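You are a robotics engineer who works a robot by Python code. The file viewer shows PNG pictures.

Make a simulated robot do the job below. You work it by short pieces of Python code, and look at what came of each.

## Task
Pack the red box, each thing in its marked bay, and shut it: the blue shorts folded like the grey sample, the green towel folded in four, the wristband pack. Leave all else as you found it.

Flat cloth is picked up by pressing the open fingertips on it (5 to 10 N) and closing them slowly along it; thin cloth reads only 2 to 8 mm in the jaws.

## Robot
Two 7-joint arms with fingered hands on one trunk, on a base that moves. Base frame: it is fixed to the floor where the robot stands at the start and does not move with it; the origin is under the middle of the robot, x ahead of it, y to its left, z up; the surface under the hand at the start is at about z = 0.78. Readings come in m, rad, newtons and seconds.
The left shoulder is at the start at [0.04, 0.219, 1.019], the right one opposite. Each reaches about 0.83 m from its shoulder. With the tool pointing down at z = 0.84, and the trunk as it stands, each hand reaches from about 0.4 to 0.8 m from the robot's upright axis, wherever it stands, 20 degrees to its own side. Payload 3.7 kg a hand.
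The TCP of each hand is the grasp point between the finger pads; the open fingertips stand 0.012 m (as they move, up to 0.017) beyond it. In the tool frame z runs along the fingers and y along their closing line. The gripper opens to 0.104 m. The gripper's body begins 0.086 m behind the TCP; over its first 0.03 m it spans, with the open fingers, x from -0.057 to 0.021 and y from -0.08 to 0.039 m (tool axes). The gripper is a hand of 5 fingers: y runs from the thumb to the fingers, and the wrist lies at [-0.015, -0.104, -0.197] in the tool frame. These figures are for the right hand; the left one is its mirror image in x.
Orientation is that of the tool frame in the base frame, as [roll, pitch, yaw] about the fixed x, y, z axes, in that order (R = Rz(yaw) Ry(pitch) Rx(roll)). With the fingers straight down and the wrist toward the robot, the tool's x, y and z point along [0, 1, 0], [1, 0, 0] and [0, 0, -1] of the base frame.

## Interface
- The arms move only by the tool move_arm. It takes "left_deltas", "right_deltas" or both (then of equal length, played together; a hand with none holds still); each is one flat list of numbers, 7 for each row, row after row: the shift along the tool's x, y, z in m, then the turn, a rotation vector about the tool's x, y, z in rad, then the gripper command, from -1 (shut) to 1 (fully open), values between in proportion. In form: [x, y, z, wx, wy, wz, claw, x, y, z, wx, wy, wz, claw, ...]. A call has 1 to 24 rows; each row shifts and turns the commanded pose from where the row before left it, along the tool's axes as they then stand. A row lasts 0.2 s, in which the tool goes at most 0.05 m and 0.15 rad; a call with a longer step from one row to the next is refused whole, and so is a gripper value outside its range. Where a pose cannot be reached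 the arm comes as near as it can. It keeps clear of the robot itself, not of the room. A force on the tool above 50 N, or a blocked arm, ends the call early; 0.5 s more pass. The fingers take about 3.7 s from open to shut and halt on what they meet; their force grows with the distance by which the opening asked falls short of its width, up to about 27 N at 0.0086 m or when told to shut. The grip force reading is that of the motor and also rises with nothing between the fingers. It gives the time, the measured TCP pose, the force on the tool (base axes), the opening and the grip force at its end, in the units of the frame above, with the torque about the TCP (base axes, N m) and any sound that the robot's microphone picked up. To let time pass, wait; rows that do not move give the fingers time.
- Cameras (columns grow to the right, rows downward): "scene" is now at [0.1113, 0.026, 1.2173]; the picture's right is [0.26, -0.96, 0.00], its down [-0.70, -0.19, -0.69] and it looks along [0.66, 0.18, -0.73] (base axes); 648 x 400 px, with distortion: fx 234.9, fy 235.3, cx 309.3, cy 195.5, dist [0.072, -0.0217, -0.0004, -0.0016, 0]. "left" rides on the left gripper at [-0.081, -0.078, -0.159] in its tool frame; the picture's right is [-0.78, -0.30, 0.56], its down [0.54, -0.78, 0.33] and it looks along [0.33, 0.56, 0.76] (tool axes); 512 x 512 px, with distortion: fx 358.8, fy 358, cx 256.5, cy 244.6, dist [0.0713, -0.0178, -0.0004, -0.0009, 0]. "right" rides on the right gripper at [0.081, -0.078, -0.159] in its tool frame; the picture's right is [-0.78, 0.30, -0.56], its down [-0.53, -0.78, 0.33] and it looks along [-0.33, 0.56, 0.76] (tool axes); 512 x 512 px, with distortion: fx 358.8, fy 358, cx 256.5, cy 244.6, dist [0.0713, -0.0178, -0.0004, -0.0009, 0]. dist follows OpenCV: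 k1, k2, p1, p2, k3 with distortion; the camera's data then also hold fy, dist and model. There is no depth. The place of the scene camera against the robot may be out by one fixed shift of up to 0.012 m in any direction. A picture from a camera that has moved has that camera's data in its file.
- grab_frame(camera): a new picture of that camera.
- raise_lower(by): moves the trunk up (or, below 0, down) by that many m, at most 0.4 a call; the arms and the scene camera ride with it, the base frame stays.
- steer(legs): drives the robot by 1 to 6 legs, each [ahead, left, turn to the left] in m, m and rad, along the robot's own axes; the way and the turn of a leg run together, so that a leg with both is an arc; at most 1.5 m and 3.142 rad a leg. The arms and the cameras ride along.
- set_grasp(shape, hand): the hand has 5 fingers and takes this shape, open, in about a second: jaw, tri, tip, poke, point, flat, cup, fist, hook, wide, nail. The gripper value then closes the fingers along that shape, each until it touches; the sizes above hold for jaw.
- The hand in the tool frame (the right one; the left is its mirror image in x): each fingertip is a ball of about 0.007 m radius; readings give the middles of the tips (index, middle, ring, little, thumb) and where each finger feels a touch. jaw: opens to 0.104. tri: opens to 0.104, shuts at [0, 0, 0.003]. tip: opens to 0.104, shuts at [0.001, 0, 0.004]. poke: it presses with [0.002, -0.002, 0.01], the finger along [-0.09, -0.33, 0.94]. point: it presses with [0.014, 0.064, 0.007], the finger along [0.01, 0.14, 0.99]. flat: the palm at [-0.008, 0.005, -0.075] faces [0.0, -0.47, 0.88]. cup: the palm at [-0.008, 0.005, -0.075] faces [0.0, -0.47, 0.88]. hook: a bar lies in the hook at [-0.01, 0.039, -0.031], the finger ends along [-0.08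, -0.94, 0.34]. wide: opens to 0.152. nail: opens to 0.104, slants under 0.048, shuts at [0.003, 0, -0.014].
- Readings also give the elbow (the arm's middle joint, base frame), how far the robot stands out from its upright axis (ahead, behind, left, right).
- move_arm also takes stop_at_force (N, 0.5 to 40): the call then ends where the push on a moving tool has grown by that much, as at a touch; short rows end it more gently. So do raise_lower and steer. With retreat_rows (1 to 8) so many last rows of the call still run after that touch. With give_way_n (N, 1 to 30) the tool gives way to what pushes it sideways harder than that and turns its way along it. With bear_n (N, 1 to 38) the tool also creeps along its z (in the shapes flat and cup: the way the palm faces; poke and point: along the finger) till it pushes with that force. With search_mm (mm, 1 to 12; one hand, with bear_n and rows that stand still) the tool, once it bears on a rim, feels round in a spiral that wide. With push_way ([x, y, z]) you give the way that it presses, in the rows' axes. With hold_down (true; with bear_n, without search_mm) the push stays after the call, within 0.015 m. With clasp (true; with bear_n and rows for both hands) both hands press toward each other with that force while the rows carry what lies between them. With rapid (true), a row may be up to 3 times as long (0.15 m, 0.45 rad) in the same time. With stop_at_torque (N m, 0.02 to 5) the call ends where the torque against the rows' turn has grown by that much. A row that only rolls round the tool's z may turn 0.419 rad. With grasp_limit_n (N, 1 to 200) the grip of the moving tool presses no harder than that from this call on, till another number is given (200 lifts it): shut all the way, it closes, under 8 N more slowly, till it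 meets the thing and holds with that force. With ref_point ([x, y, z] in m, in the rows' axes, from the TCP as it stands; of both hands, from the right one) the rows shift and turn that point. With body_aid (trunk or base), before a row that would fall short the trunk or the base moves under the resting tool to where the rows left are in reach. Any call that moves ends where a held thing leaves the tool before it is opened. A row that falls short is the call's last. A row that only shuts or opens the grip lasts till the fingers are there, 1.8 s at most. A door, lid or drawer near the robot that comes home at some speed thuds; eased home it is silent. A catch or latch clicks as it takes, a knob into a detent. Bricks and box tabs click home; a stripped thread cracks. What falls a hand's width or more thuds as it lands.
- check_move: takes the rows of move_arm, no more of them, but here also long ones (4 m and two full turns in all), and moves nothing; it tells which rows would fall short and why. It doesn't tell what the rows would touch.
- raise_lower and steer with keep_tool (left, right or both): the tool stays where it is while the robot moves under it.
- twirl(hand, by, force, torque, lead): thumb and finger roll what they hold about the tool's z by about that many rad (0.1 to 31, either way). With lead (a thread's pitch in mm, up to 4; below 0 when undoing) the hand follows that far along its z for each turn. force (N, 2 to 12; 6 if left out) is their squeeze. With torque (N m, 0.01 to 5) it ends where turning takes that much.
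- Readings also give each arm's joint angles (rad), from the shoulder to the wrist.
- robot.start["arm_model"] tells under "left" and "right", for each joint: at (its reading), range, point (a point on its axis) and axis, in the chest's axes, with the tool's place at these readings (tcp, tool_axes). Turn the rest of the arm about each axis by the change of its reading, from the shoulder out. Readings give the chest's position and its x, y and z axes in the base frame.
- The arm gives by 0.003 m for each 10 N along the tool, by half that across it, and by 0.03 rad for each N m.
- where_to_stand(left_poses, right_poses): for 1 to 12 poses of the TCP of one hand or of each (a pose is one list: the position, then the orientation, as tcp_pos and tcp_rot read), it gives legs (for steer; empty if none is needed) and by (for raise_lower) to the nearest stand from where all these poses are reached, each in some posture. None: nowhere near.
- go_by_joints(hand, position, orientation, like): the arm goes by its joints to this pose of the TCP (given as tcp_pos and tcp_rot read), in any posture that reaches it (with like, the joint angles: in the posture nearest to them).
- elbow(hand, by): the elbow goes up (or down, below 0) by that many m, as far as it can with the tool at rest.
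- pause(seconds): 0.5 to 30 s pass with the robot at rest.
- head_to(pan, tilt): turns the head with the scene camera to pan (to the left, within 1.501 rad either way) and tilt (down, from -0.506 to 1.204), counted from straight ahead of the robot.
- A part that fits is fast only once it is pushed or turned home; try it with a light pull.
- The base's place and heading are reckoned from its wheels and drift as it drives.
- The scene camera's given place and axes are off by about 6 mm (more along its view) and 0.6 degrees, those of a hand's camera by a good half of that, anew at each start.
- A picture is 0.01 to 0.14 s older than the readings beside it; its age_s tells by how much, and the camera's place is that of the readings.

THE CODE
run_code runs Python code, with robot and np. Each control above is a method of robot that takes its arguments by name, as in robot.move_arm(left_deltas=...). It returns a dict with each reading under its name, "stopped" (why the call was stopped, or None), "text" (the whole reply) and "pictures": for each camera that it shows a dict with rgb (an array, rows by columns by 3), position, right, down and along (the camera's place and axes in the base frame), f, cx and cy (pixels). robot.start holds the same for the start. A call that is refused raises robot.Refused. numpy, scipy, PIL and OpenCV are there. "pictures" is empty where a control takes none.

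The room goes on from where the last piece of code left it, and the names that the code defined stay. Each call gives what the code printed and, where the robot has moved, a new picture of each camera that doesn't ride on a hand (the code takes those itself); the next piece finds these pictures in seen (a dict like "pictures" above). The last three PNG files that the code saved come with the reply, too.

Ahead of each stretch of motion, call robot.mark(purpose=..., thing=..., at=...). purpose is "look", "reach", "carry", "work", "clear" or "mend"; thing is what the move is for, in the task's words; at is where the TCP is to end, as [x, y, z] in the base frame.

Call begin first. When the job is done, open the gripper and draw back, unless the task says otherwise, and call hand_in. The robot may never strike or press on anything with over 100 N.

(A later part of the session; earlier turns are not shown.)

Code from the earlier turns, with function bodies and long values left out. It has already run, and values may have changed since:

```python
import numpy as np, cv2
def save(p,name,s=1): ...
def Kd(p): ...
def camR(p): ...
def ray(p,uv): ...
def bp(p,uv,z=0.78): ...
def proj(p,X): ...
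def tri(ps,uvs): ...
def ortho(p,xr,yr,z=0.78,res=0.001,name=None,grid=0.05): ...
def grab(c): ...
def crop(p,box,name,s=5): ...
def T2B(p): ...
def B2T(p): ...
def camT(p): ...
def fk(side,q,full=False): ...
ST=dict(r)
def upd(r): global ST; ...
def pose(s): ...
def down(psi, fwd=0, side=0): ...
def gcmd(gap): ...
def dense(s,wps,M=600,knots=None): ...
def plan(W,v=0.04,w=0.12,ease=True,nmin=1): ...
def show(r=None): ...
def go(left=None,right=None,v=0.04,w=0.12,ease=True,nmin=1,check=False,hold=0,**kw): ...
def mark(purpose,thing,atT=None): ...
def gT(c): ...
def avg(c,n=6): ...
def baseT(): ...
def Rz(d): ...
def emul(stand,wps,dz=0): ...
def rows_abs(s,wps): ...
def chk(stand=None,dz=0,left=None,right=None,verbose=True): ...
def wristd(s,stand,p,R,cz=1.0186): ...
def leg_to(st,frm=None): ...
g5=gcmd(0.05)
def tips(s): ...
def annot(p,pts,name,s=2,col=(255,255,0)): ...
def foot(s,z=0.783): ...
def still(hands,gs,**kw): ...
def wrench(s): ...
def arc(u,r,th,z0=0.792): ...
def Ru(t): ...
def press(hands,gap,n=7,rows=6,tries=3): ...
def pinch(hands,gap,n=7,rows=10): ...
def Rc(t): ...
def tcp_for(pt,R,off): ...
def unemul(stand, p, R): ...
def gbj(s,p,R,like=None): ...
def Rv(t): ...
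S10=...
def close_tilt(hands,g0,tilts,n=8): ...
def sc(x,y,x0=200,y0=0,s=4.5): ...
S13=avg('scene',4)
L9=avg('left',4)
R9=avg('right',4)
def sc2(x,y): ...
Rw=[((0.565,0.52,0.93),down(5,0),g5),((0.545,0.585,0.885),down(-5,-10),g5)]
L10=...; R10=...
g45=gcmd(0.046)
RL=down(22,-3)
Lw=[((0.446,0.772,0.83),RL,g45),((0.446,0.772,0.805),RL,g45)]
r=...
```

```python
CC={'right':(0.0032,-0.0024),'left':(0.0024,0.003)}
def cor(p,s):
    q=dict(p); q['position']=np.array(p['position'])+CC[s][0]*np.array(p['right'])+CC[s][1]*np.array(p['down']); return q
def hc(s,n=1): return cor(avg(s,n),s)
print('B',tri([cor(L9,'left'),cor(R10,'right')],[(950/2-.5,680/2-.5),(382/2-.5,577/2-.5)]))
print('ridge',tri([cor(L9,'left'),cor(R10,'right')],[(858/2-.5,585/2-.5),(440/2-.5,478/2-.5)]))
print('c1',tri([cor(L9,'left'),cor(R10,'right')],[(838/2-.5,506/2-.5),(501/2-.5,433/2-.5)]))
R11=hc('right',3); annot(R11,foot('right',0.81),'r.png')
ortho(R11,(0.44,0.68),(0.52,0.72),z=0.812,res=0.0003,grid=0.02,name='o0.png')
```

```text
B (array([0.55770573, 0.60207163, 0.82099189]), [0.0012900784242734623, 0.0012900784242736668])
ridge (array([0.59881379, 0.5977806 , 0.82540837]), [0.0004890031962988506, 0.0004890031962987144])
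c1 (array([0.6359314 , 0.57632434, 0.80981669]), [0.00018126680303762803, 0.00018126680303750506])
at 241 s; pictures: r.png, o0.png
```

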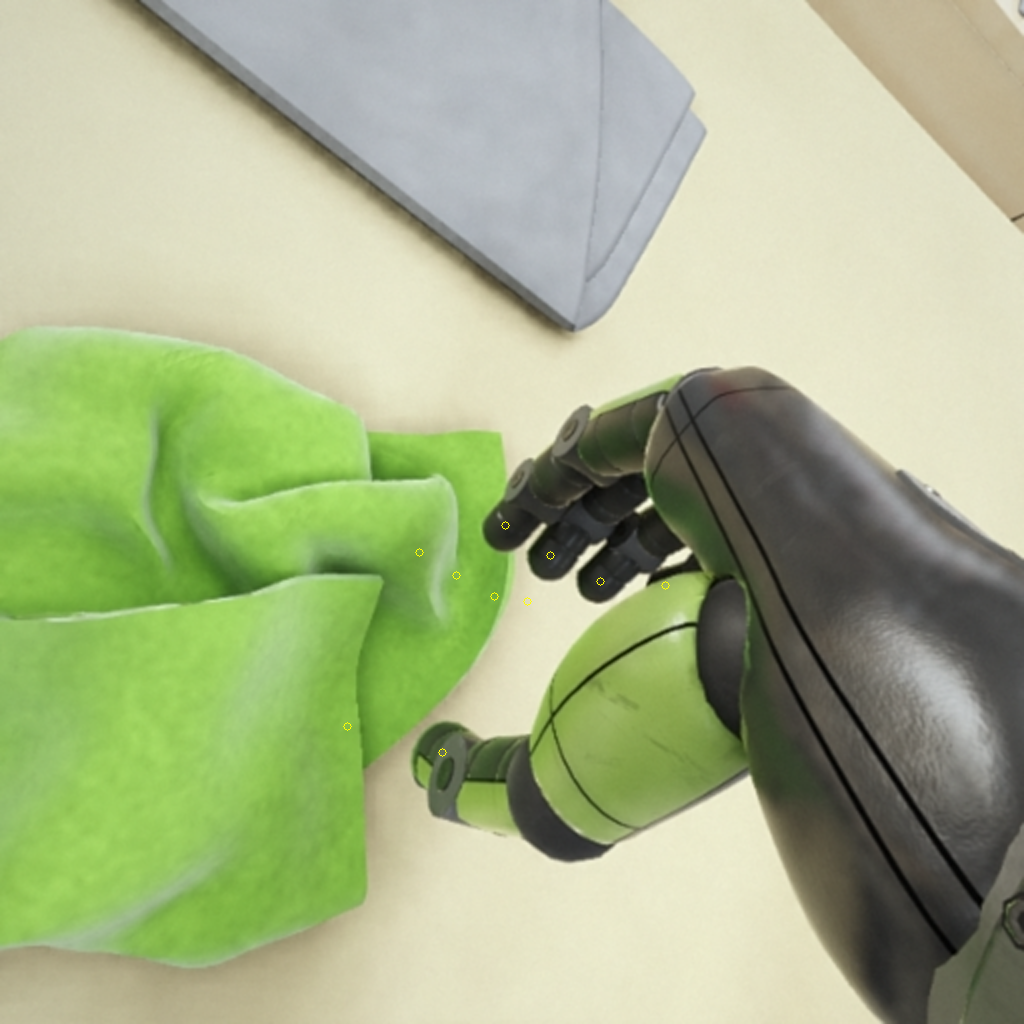

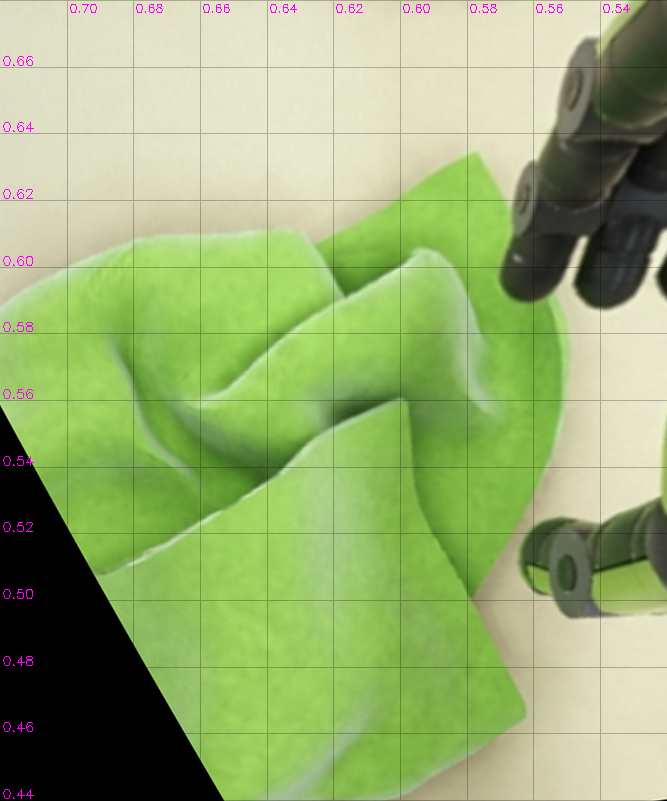

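```python
show()
ps=avg('scene',3); pr=hc('right',3); pl=hc('left',3)
save(ps,'s.png',2); save(pr,'r.png',2); save(pl,'l.png',2)
```

```text
left T [0.4464 0.773  0.7948] psi 22.2 z [-0.1  -0.04 -0.99] F [-0.2  2.3  8.3] gap 0.0107 gf 27.3 q [ 1.52  0.97 -1.55  2.06  1.   -1.52  1.49] el [0.21 1.   1.01]
right T [0.5442 0.5856 0.8846] psi -4.9 z [-0.17  0.02 -0.98] F [0.1 0.2 0.2] gap 0.0491 gf 0.1 q [ 1.57  0.02 -1.27  1.15  1.01 -1.65  1.12] el [0.33 0.33 1.02]
base T [-0.025  0.531] h 0.2 chest z 1.014 t 240.4 stopped None
at 241 s; pictures: s.png, r.png, l.png
```

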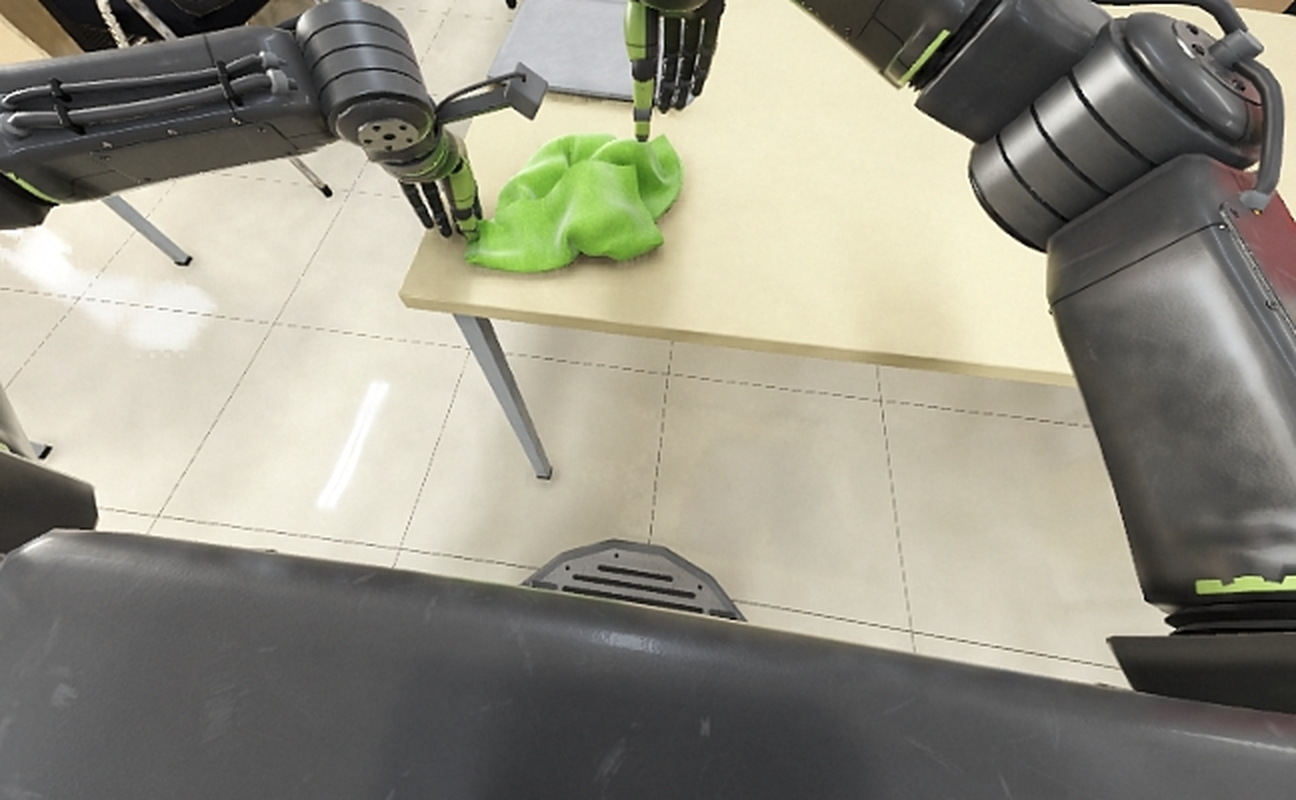

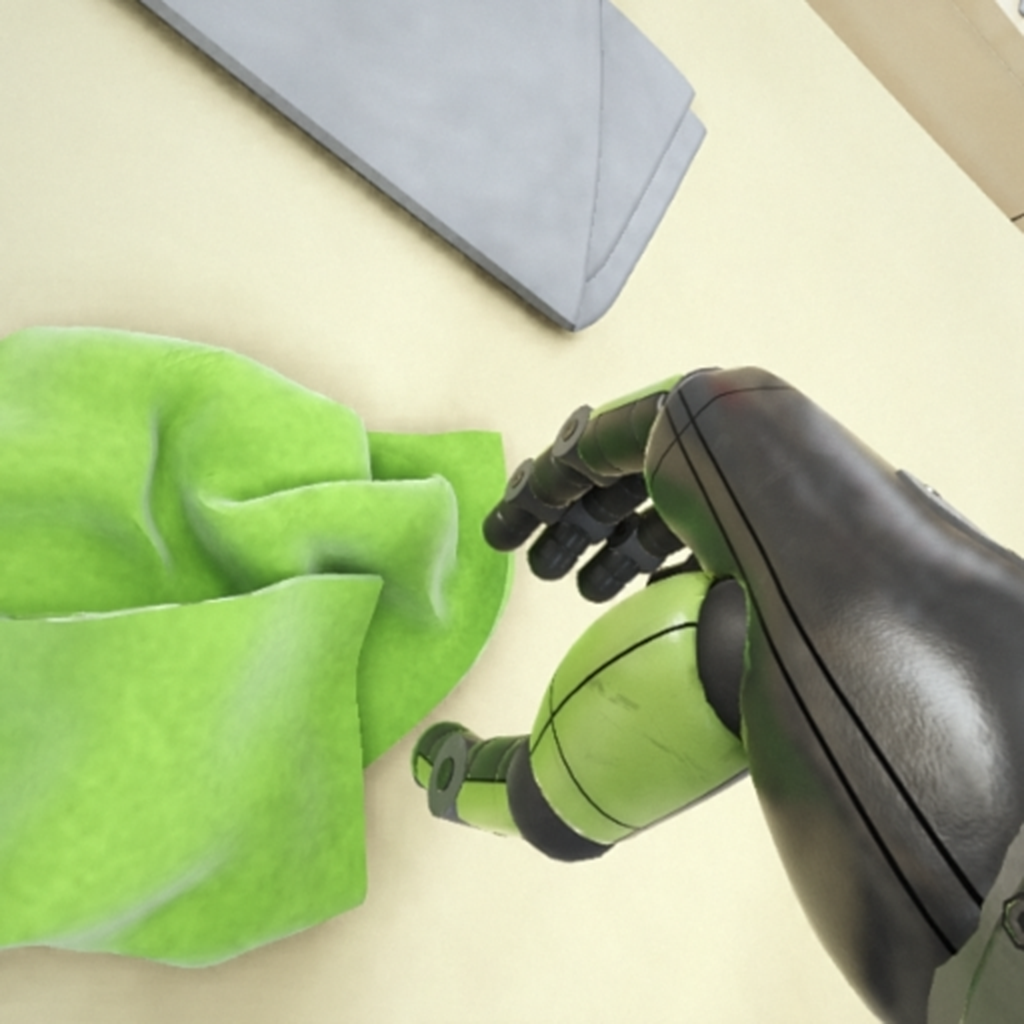

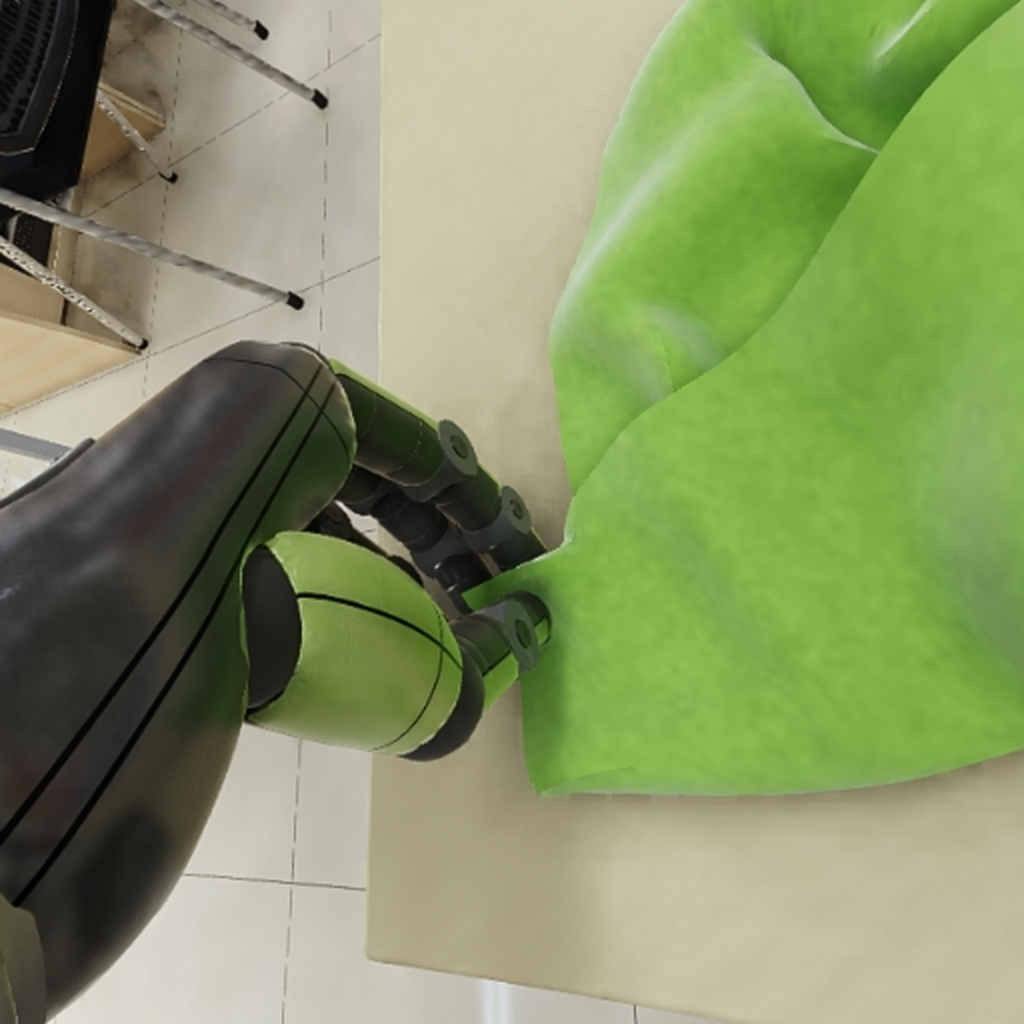

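```python
print(tips('right')); print(tips('left'))
print(pr['position'], pl['position'])
print([k for k in ST.keys()])
```

```text
[[0.57548871 0.58899993 0.87489988]
 [0.57373155 0.57208598 0.876036  ]
 [0.57276248 0.55439891 0.8785437 ]
 [0.57721885 0.53983932 0.89061139]
 [0.51114659 0.58898961 0.88680543]]
[[0.45900468 0.77106991 0.79059298]
 [0.45282683 0.78647782 0.79148768]
 [0.4447673  0.80155038 0.79369266]
 [0.44133371 0.81613346 0.80581183]
 [0.44382778 0.77006469 0.79568722]]
[0.50435279 0.66911159 1.05654984] [0.41770586 0.67399252 0.95800824]
['stopped', 'text', 't', 'left_tcp_pos', 'left_tcp_rot', 'left_ft_force', 'left_torque', 'left_finger_gap', 'left_grip_force', 'left_shape', 'left_fingertips', 'left_joint angles', 'left_elbow', 'right_tcp_pos', 'right_tcp_rot', 'right_ft_force', 'right_torque', 'right_finger_gap', 'right_grip_force', 'right_shape', 'right_fingertips', 'right_joint angles', 'right_elbow', 'trunk travel left (down, up)', 'robot x, y, heading', 'stands out', 'chest position', 'chest axes', 'head pan, tilt', 'pictures', "left joints allow a turn about the tool's z of", "right joints allow a turn about the tool's z of", 'left_mean force', 'right_mean force', 'stopped in row 8 (right hand)', 'right_still pressing with', 'left_touch', 'left_still pressing with', 'right_touch']
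at 241 s; pictures: none, as the robot has not moved
```

```python
R1=down(6,-20)
pB=np.array([0.543,0.617,0.823])
mark('reach','green towel',pB)
r=go(right=[((0.547,0.612,0.855),down(3,-17),gcmd(0.047)),(pB,R1,gcmd(0.046))],v=0.02,w=0.08)
show(); print(tips('right').round(3))
pr=hc('right',3); pl=hc('left',3); ps=avg('scene',3)
save(pr,'r.png',2); save(pl,'l.png',2); crop(ps,(220,20,380,150),'s.png',6)
```

```text
left T [0.4469 0.771  0.7958] psi 21.9 z [-0.1  -0.04 -0.99] F [ 0.3 -1.4  9.7] gap 0.005 gf 27.2 q [ 1.52  0.97 -1.55  2.06  1.   -1.52  1.49] el [0.21 1.   1.01]
right T [0.5436 0.6165 0.8234] psi 5.7 z [-0.34 -0.04 -0.94] F [ 0.3 -0.3  1.6] gap 0.0464 gf 0.1 q [ 1.6  -0.12 -1.49  0.82  1.32 -1.45  0.85] el [0.33 0.37 1.03]
base T [-0.025  0.531] h 0.2 chest z 1.0138 t 242.7 stopped None
[[0.57  0.626 0.81 ]
 [0.571 0.607 0.809]
 [0.575 0.591 0.814]
 [0.583 0.578 0.825]
 [0.514 0.613 0.831]]
at 243 s; pictures: scene, r.png, l.png, s.png
```

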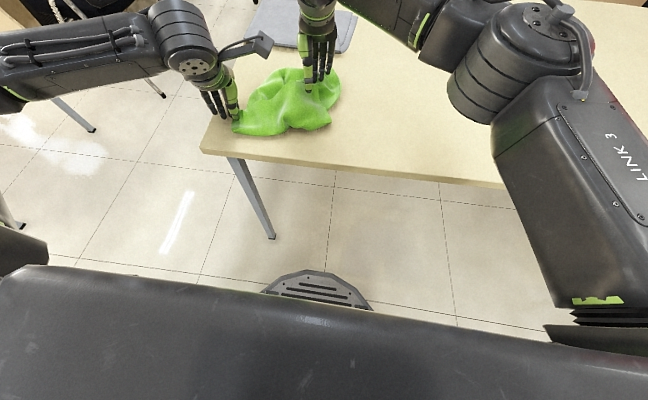

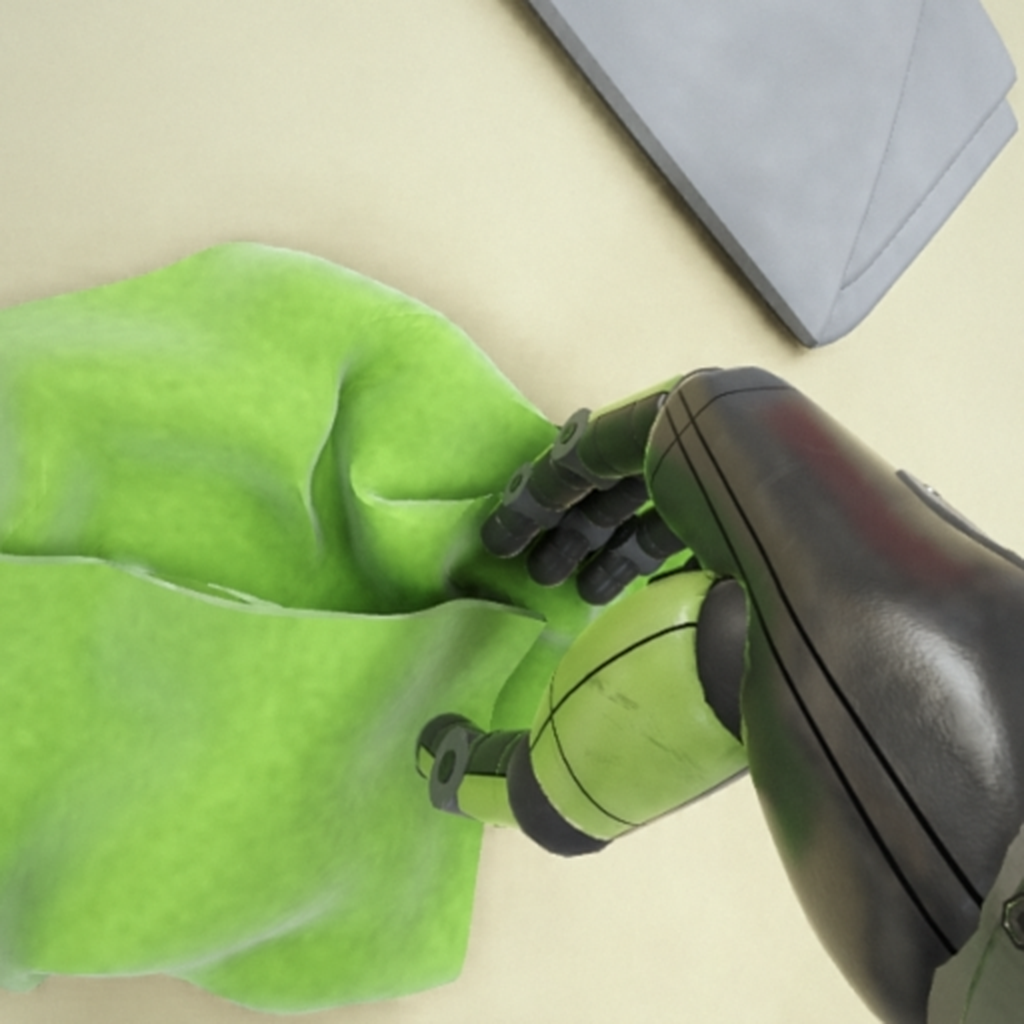

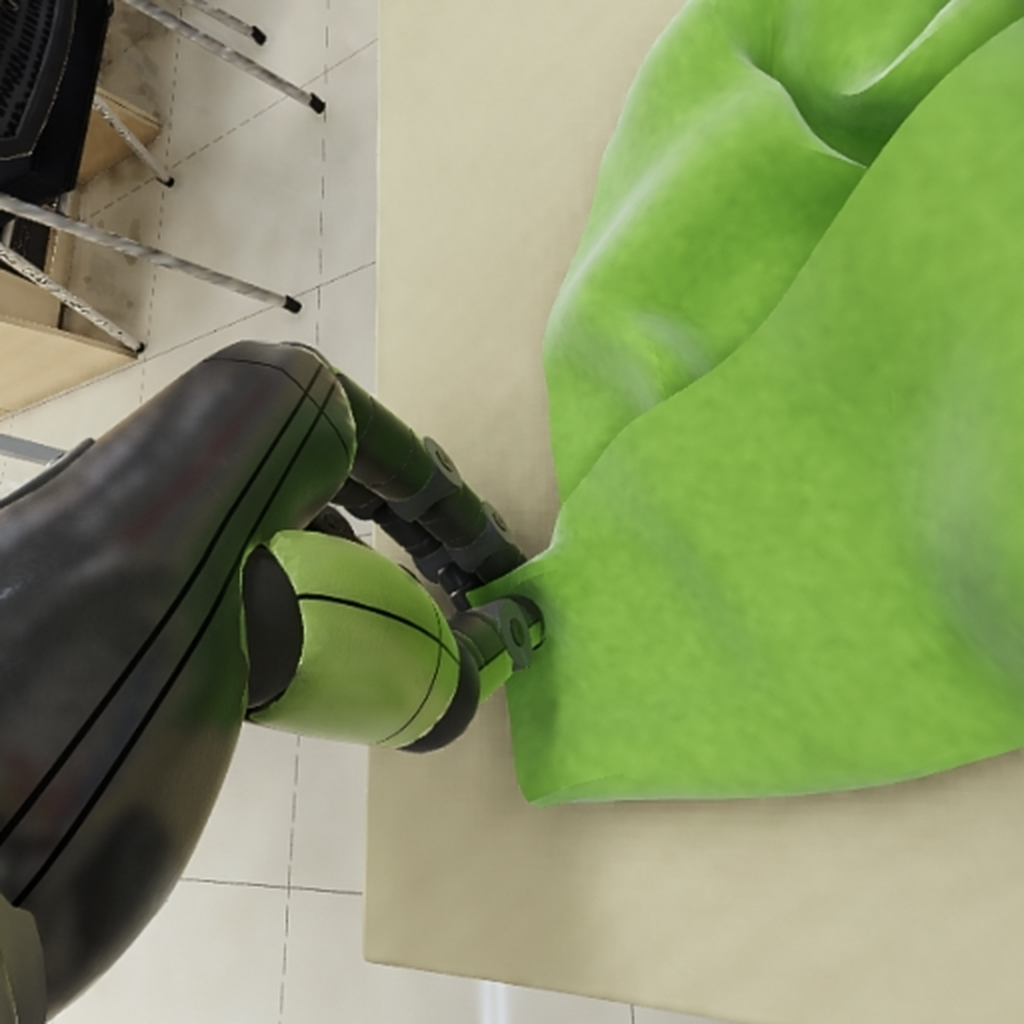

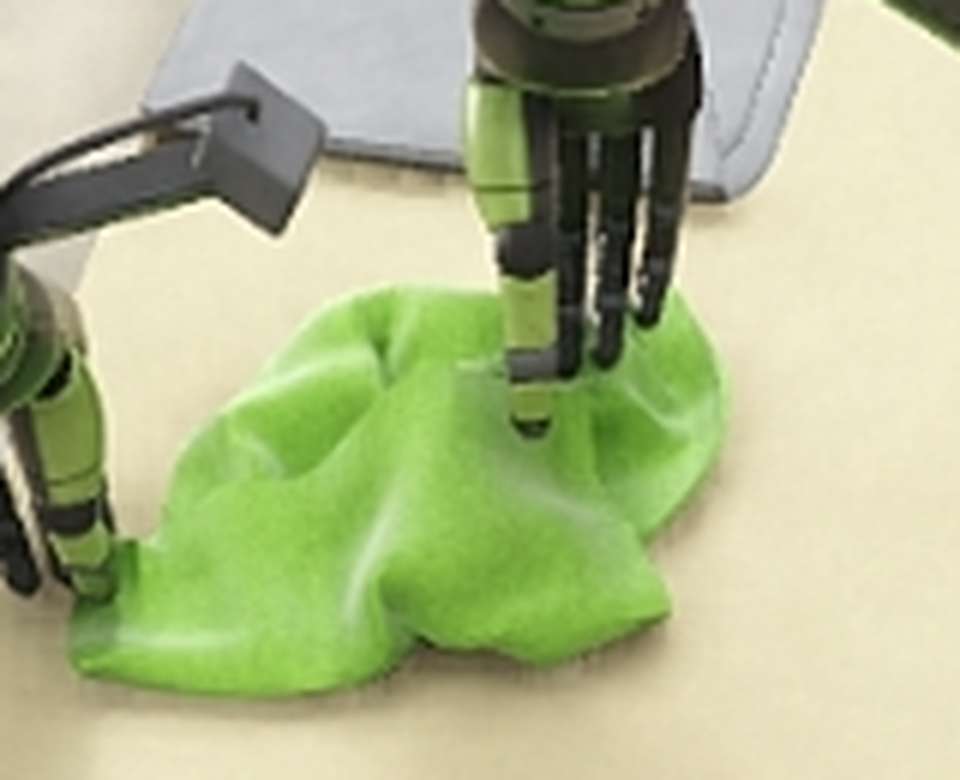

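```python
print(ST['right_touch'] if 'right_touch' in ST else None)
for z in (0.81,0.82,0.83):
    print(z, bp(pr,[(273,310),(231,299),(200,308),(246,355)],z).round(3).tolist())
print(ST['text'][-1500:])
```

```text
[[0.0096, 0.0434, 0.0113], [-0.0082, 0.0406, 0.0117], None, None, None]
0.81 [[0.556, 0.598, 0.81], [0.546, 0.624, 0.81], [0.533, 0.636, 0.81], [0.527, 0.598, 0.81]]
0.82 [[0.554, 0.603, 0.82], [0.545, 0.628, 0.82], [0.532, 0.639, 0.82], [0.526, 0.603, 0.82]]
0.83 [[0.552, 0.608, 0.83], [0.544, 0.632, 0.83], [0.531, 0.642, 0.83], [0.526, 0.608, 0.83]]
t: 242.7
left_tcp_pos: [0.2662, 0.8505, 0.7958]
left_tcp_rot: [-3.035, 0.004, 2.175]
left_ft_force: [0.6, -1.3, 9.7]
left_torque: [0.0, -0.18, -0.03]
left_finger_gap: 0.005
left_grip_force: 27.2
left_shape: jaw
left_fingertips: [[-0.0011, 0.0108, 0.0037], [0.0107, 0.0111, 0.0039], [0.0277, 0.0062, -0.0009], [0.0429, 0.0074, -0.012], [0.0015, -0.0015, -0.0004]]
left_touch: [[-0.0027, 0.0129, 0.0121], -, -, -, -]
left_joint angles: [1.524, 0.967, -1.55, 2.061, 1.002, -1.517, 1.492]
left_elbow: [-0.0161, 1.0262, 1.0059]
right_tcp_pos: [0.3945, 0.7211, 0.8234]
right_tcp_rot: [-2.791, 0.007, 1.894]
right_ft_force: [0.4, -0.2, 1.6]
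right_torque: [0.0, -0.04, -0.03]
right_finger_gap: 0.0464
right_grip_force: 0.1
right_shape: jaw
right_fingertips: [[0.0066, 0.03, 0.0034], [-0.0119, 0.0301, 0.0043], [-0.0288, 0.0307, -0.0006], [-0.0426, 0.033, -0.0134], [-0.0003, -0.0311, 0.0028]]
right_joint angles: [1.6, -0.12, -1.494, 0.824, 1.318, -1.45, 0.846]
right_elbow: [0.2359, 0.4369, 1.0251]
right joints allow a turn about the tool's z of: [0.524, -1.047]
trunk travel left (down, up): [-0.252, 0.22]
robot x, y, heading: [-0.1411, 0.5123, 0.225]
stands out: [0.64, 0.42, 0.54, 0.28]
chest position: [-0.1426, 0.5183, 1.0138]
chest axes: [[0.9757, 0.219, -0.0011], [-0.219, 0.9757, -0.0011], [0.0008, 0.0013, 1.0]]
head pan, tilt: [0.148, 1.101]
at 243 s; pictures: none, as the robot has not moved
```

```python
mark('reach','green towel',(0.53,0.617,0.821))
r=go(right=[((0.535,0.617,0.821),down(8,-22),gcmd(0.020))],nmin=6,ease=False)
show(); print(tips('right').round(3)); print([l for l in ST['text'].split('\n') if 'touch' in l])
pr=hc('right',3); ps=avg('scene',3)
save(pr,'r.png',2); crop(ps,(220,20,380,150),'s.png',6)
```

```text
left T [0.4469 0.771  0.7958] psi 21.9 z [-0.1  -0.04 -0.99] F [ 0.2 -1.2  9.9] gap 0.0048 gf 26.8 q [ 1.52  0.97 -1.55  2.06  1.   -1.52  1.49] el [0.21 1.   1.01]
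right T [0.5347 0.6168 0.8205] psi 8.3 z [-0.37 -0.05 -0.93] F [0.4 0.  0.3] gap 0.0212 gf 0.0 q [ 1.59 -0.12 -1.48  0.83  1.34 -1.46  0.8 ] el [0.33 0.37 1.02]
base T [-0.025  0.531] h 0.1 chest z 1.0138 t 244.4 stopped None
[[0.546 0.625 0.812]
 [0.551 0.608 0.812]
 [0.554 0.591 0.814]
 [0.561 0.577 0.826]
 [0.522 0.616 0.823]]
['left_touch: [[-0.0054, 0.0127, 0.0126], -, -, -, -]']
at 245 s; pictures: scene, r.png, s.png
```

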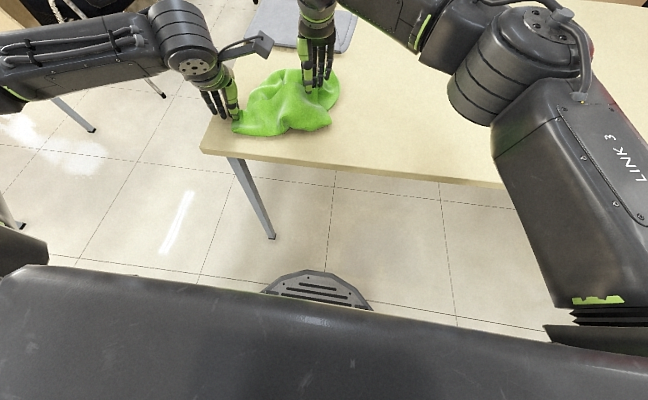

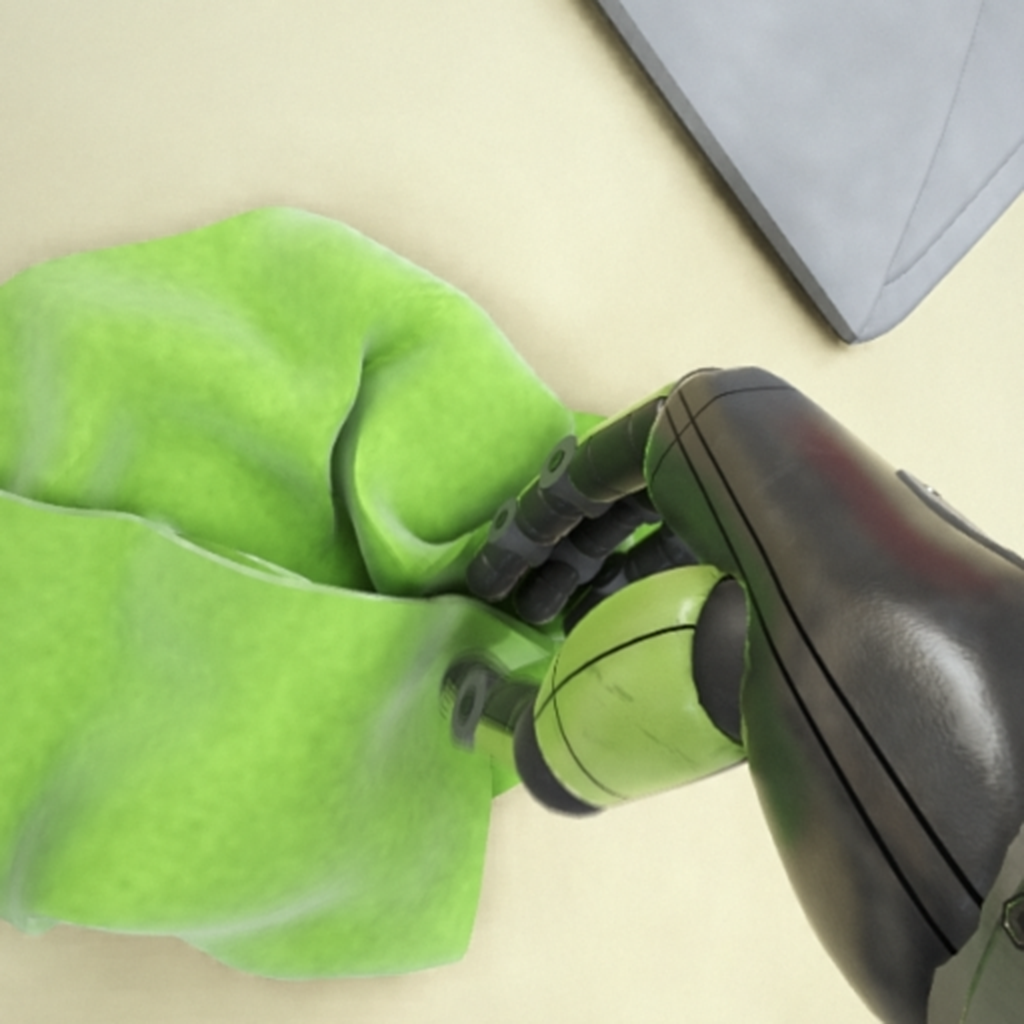

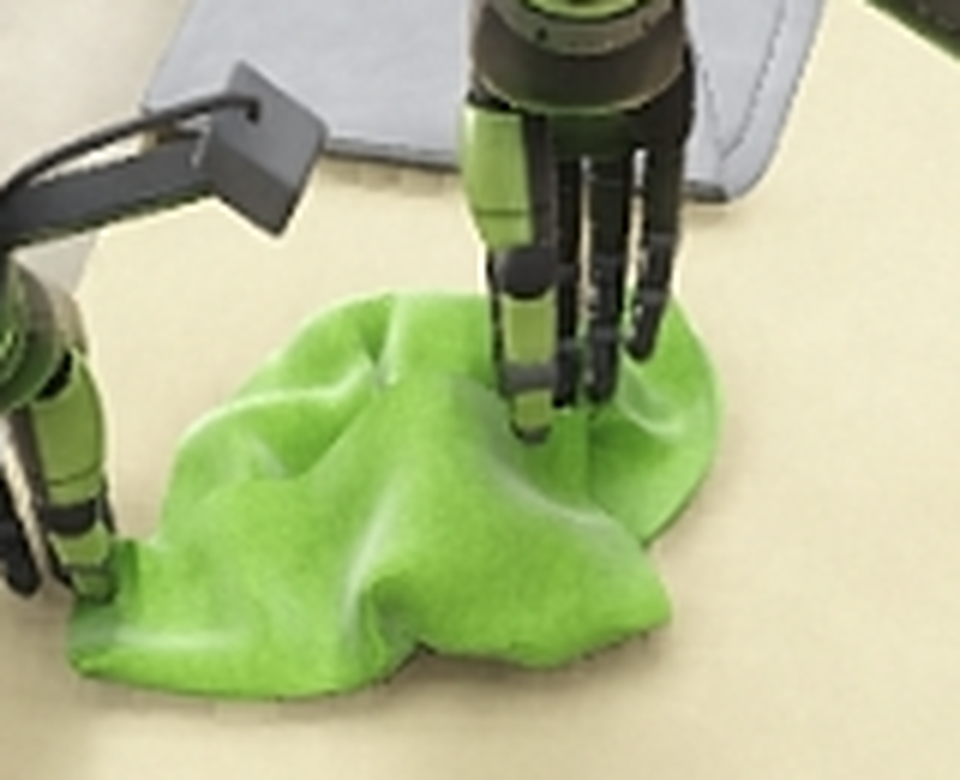

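```python
pr=hc('right',6); ps=avg('scene',6)
crop(pr,(160,220,340,400),'r.png',6); crop(ps,(280,50,350,120),'s.png',14)
for z in (0.80,0.81,0.82):
    print(z, bp(pr,[(275,317),(231,299),(200,299),(246,400)],z).round(3).tolist())
print(proj(pr,tips('right')).round(0))
```

```text
0.8 [[0.547, 0.592, 0.8], [0.538, 0.622, 0.8], [0.527, 0.637, 0.8], [0.499, 0.577, 0.8]]
0.81 [[0.545, 0.597, 0.81], [0.537, 0.626, 0.81], [0.526, 0.64, 0.81], [0.499, 0.583, 0.81]]
0.82 [[0.543, 0.602, 0.82], [0.536, 0.629, 0.82], [0.526, 0.643, 0.82], [0.5, 0.589, 0.82]]
[[244. 287.]
 [270. 298.]
 [294. 312.]
 [329. 320.]
 [237. 336.]]
at 245 s; pictures: r.png, s.png
```

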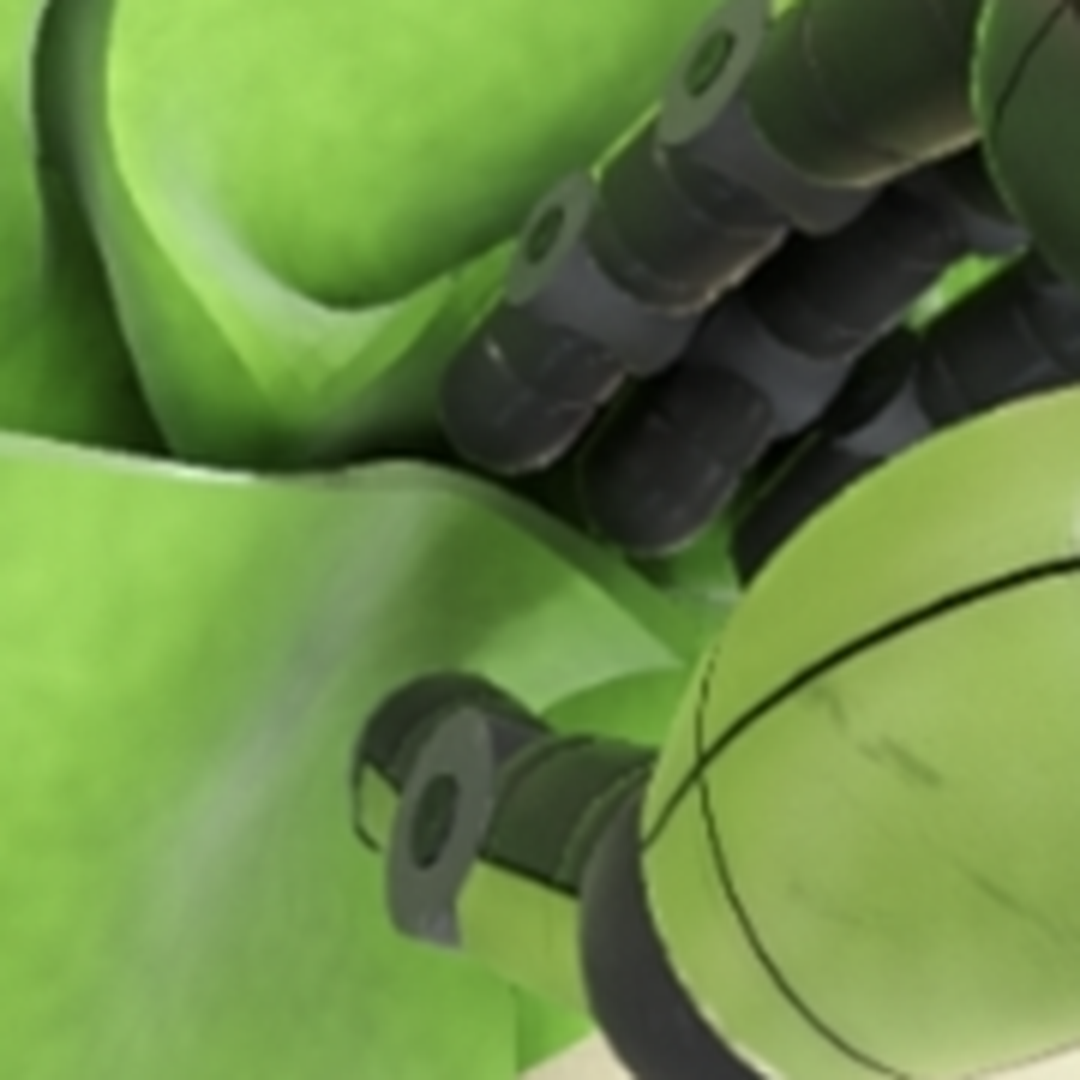

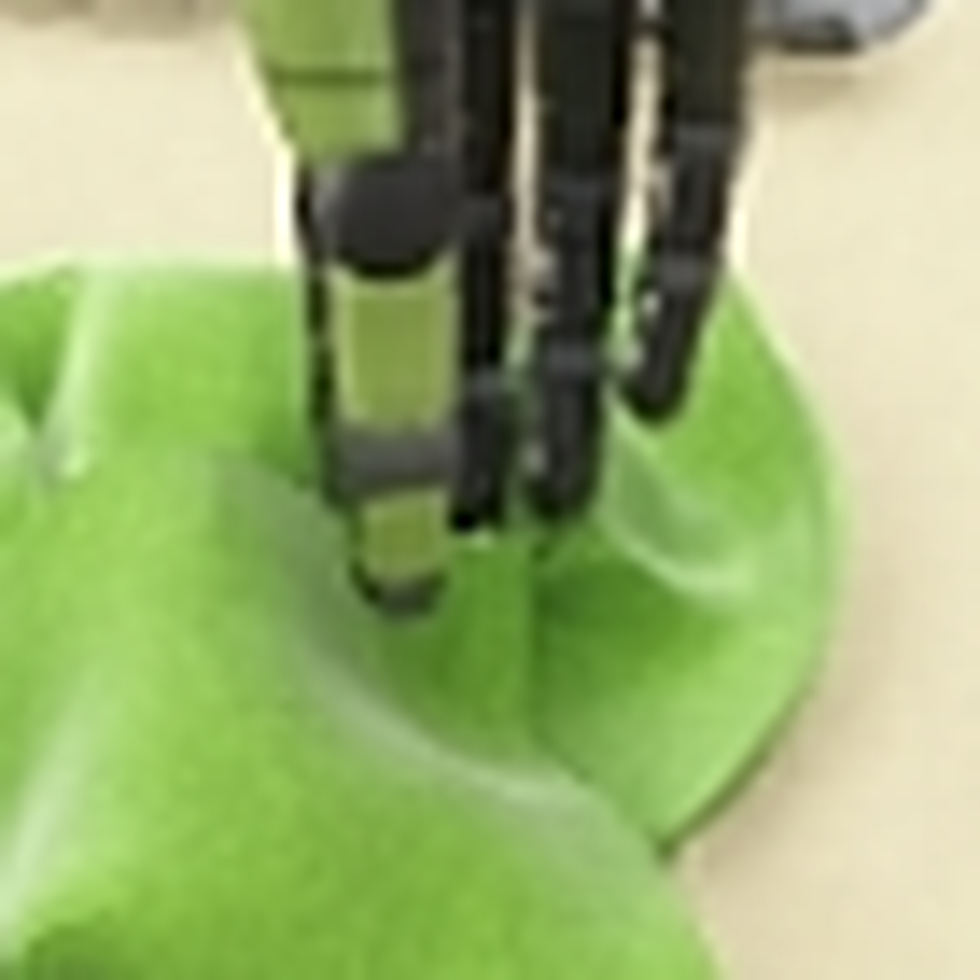

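```python
print(proj(ps,tips('right')).round(1))
print(((proj(ps,tips('right'))-[280,50])*14).round(0))
print(tri([ps,pr],[(318.0,88.5),(275,331)]))
# ring fingertip centre as check
print(tri([ps,pr],[(280+562/14-0.5,50+490/14-0.5),(294,312)]))
print(tri([ps,pr],[(280+400/14-0.5,50+572/14-0.5),(237,336)]))
```

```text
[[306.7  82.1]
 [314.2  81.3]
 [321.4  80.4]
 [328.4  74. ]
 [309.1  85.3]]
[[374. 450.]
 [479. 439.]
 [579. 425.]
 [677. 336.]
 [407. 494.]]
(array([0.53745157, 0.59420611, 0.80788853]), [0.003238644690292489, 0.003238644690292606])
(array([0.55293339, 0.59167002, 0.80746973]), [0.004181871041428995, 0.004181871041428902])
(array([0.52139647, 0.61470856, 0.81328514]), [0.00354699554600999, 0.0035469955460098587])
at 245 s; pictures: none, as the robot has not moved
```

```python
def idx_off(gap): return np.array([0.0066,gap/2+0.007,0.0036])
Ra=down(8,-30)
w=[(tcp_for((0.549,0.624,0.803),Ra,idx_off(0.026)),Ra,gcmd(0.026)),
   (tcp_for((0.526,0.621,0.804),Ra,idx_off(0.026)),Ra,gcmd(0.026))]
print([x[0].round(3) for x in w])
chk(right=[(x[0],x[1]) for x in w])
print(robot.start['arm_model']['right'])
```

```text
[array([0.535, 0.615, 0.816]), array([0.512, 0.612, 0.817])]
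None every row is in reach
{'at': [1.70309, 0.42394, -1.18386, 1.3734, -2.06141, 1.6249, -2.29336], 'range': [[-1.15192, 2.96706], [-0.40143, 2.56563], [-2.56563, 2.56563], [0.03491, 2.51327], [-2.86234, 2.86234], [-2.00713, 2.00713], [-3.00197, 3.00197]], 'point': [[0.0382, -0.1519, 0.0005], [0.0382, -0.2204, 0.0004], [0.1241, -0.2596, 0.0119], [0.3313, -0.3341, 0.0474], [0.3943, -0.2755, 0.0895], [0.4935, -0.1269, 0.1773], [0.5267, -0.1271, 0.1335]], 'axis': [[0.0, -1.0, -0.0012], [0.1337, 0.0012, -0.991], [0.9033, -0.4115, 0.1213], [-0.2776, -0.345, 0.8966], [0.498, 0.7465, 0.4414], [-0.5938, 0.6645, -0.4537], [0.6041, -0.0042, -0.7969]], 'slides': [False, False, False, False, False, False, False], 'tcp': [0.5986, -0.1127, -0.0196], 'tool_axes': [[0.0059, 1.0, -0.0008], [1.0, -0.0059, 0.0029], [0.0029, -0.0009, -1.0]]}
at 245 s; pictures: scene
```

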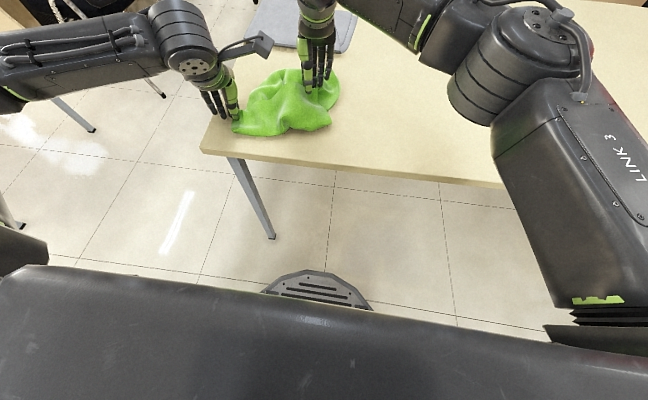

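```python
def th_off(gap): return np.array([0.0,-(gap/2+0.0075),0.0028])
Ra=down(8,-33)
w=[(tcp_for((0.523,0.614,0.822),Ra,th_off(0.023)),Ra,gcmd(0.023)),
   (tcp_for((0.515,0.613,0.819),Ra,th_off(0.013)),Ra,gcmd(0.013))]
mark('reach','green towel',w[-1][0])
r=go(right=w,nmin=6,ease=False,v=0.01,w=0.07)
show(); print(tips('right').round(3)); print([l for l in ST['text'].split('\n') if 'touch' in l])
robot.grab_frame(camera='right')
pr=hc('right',6); ps=avg('scene',6)
crop(pr,(160,220,340,400),'r.png',6); crop(ps,(280,50,350,120),'s.png',14)
```

```text
left T [0.4469 0.7713 0.7958] psi 21.9 z [-0.1  -0.04 -0.99] F [ 0.2 -1.1  9.9] gap 0.0048 gf 27.2 q [ 1.52  0.97 -1.55  2.06  1.   -1.52  1.49] el [0.21 1.   1.01]
right T [0.5283 0.6143 0.8139] psi 8.0 z [-0.52 -0.07 -0.85] F [0.3 0.  0.2] gap 0.0147 gf 1.2 q [ 1.58 -0.25 -1.44  0.5   1.4  -1.56  0.61] el [0.32 0.41 1.02]
base T [-0.025  0.531] h 0.2 chest z 1.0138 t 247.1 stopped None
[[0.535 0.622 0.806]
 [0.539 0.605 0.805]
 [0.541 0.588 0.808]
 [0.551 0.575 0.818]
 [0.522 0.613 0.816]]
['left_touch: [[-0.0045, 0.0131, 0.0114], -, -, -, -]']
at 247 s; pictures: scene, r.png, s.png
```

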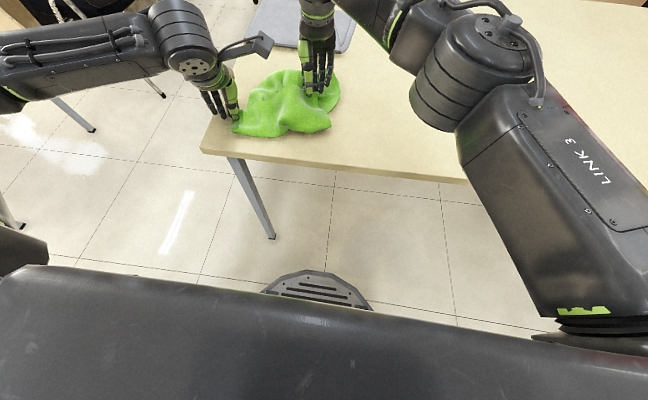

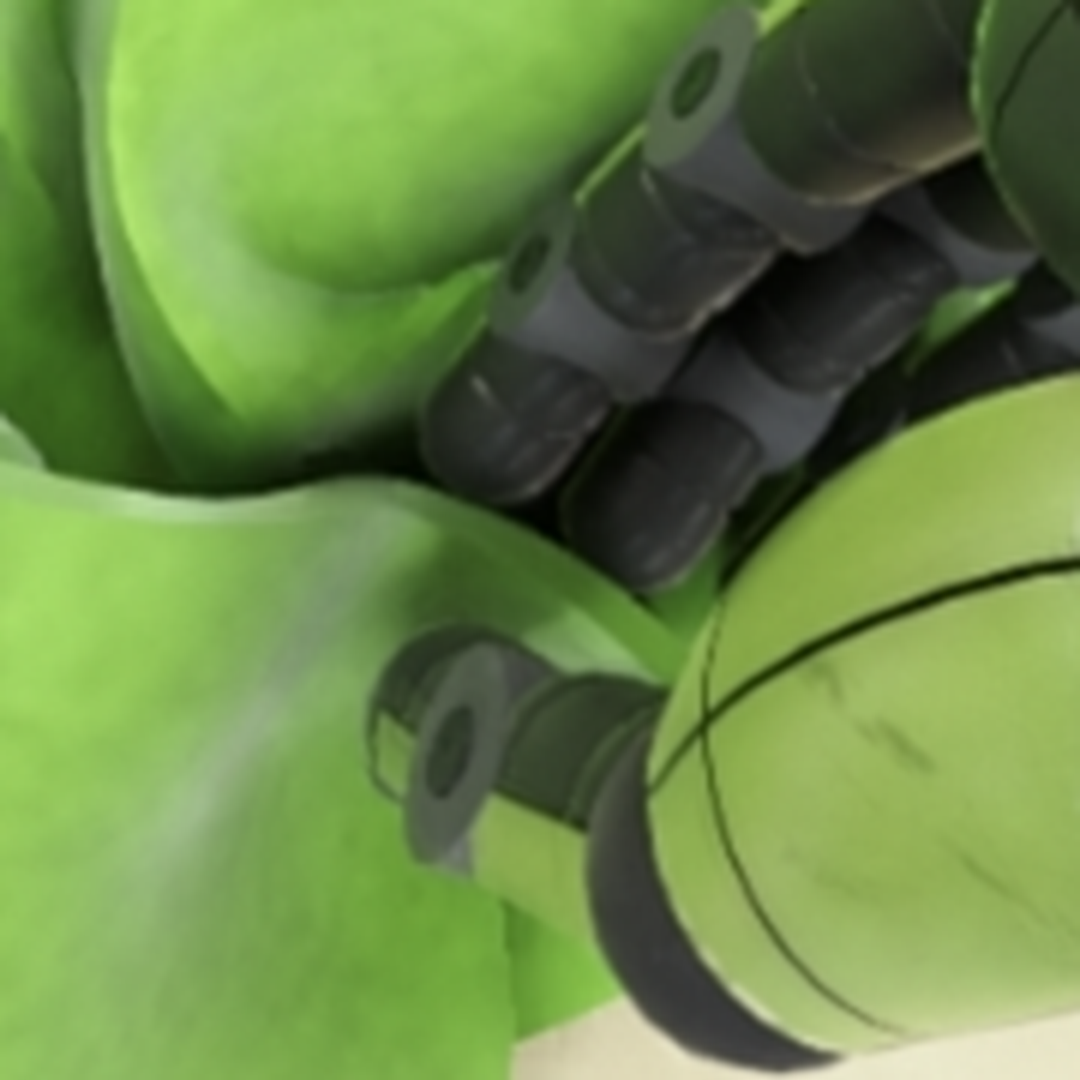

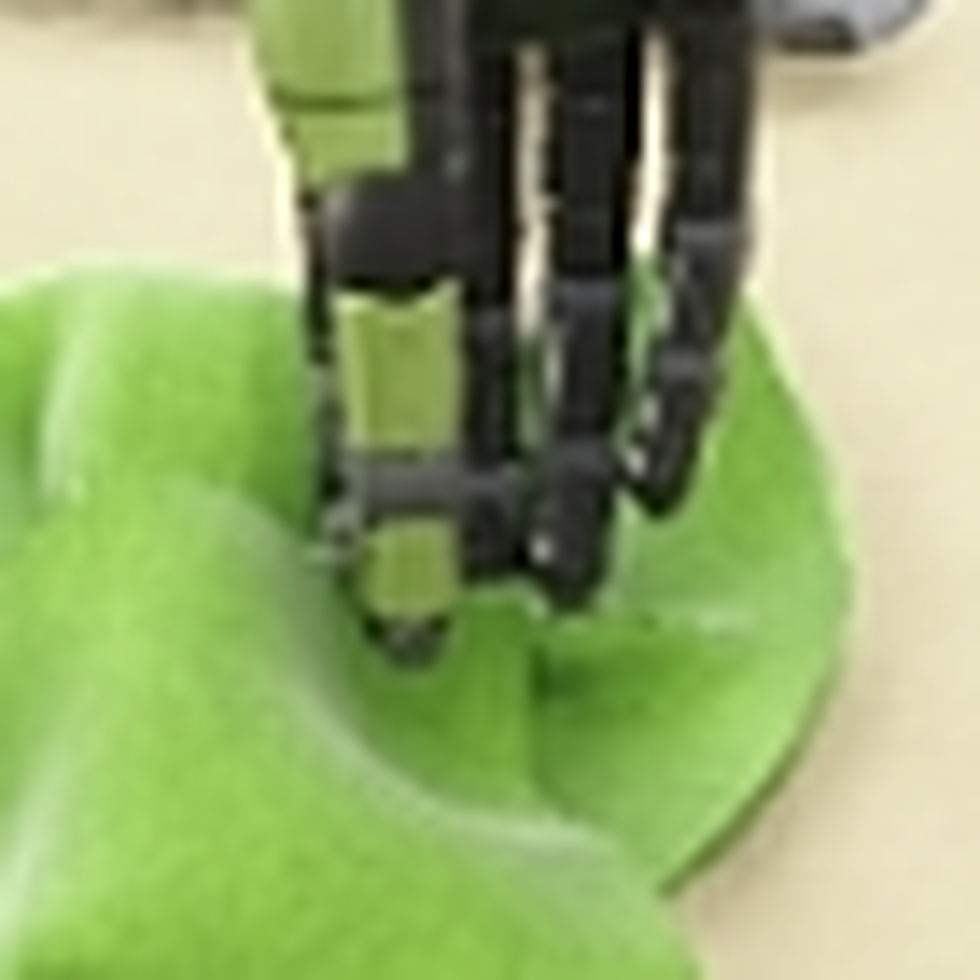

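```python
p,R=pose('right')
w=[(p+[-0.005,0,-0.003],down(8,-33),gcmd(0.005)),(p+[-0.007,0,-0.003],down(8,-33),-1)]
mark('reach','green towel',w[-1][0])
r=go(right=w,nmin=4,ease=False,hold=3)
show(); print(tips('right').round(3)); print([l for l in ST['text'].split('\n') if 'touch' in l])
robot.grab_frame(camera='right')
pr=hc('right',6); ps=avg('scene',6)
crop(pr,(160,220,340,400),'r.png',6); crop(ps,(280,50,350,120),'s.png',14)
```

```text
left T [0.4469 0.7713 0.7958] psi 21.9 z [-0.1  -0.04 -0.99] F [ 0.  -0.7  9.8] gap 0.0048 gf 27.0 q [ 1.52  0.97 -1.55  2.06  1.   -1.52  1.49] el [0.21 1.   1.01]
right T [0.5205 0.6142 0.8112] psi 8.3 z [-0.54 -0.07 -0.84] F [0.4 0.2 0.5] gap 0.0 gf 27.1 q [ 1.57 -0.24 -1.43  0.52  1.41 -1.58  0.62] el [0.32 0.41 1.02]
base T [-0.025  0.531] h 0.1 chest z 1.0138 t 249.2 stopped None
[[0.522 0.622 0.804]
 [0.521 0.601 0.808]
 [0.523 0.587 0.812]
 [0.535 0.573 0.82 ]
 [0.515 0.614 0.811]]
['left_touch: [[-0.0035, 0.0132, 0.0112], -, -, -, -]']
at 249 s; pictures: scene, r.png, s.png
```

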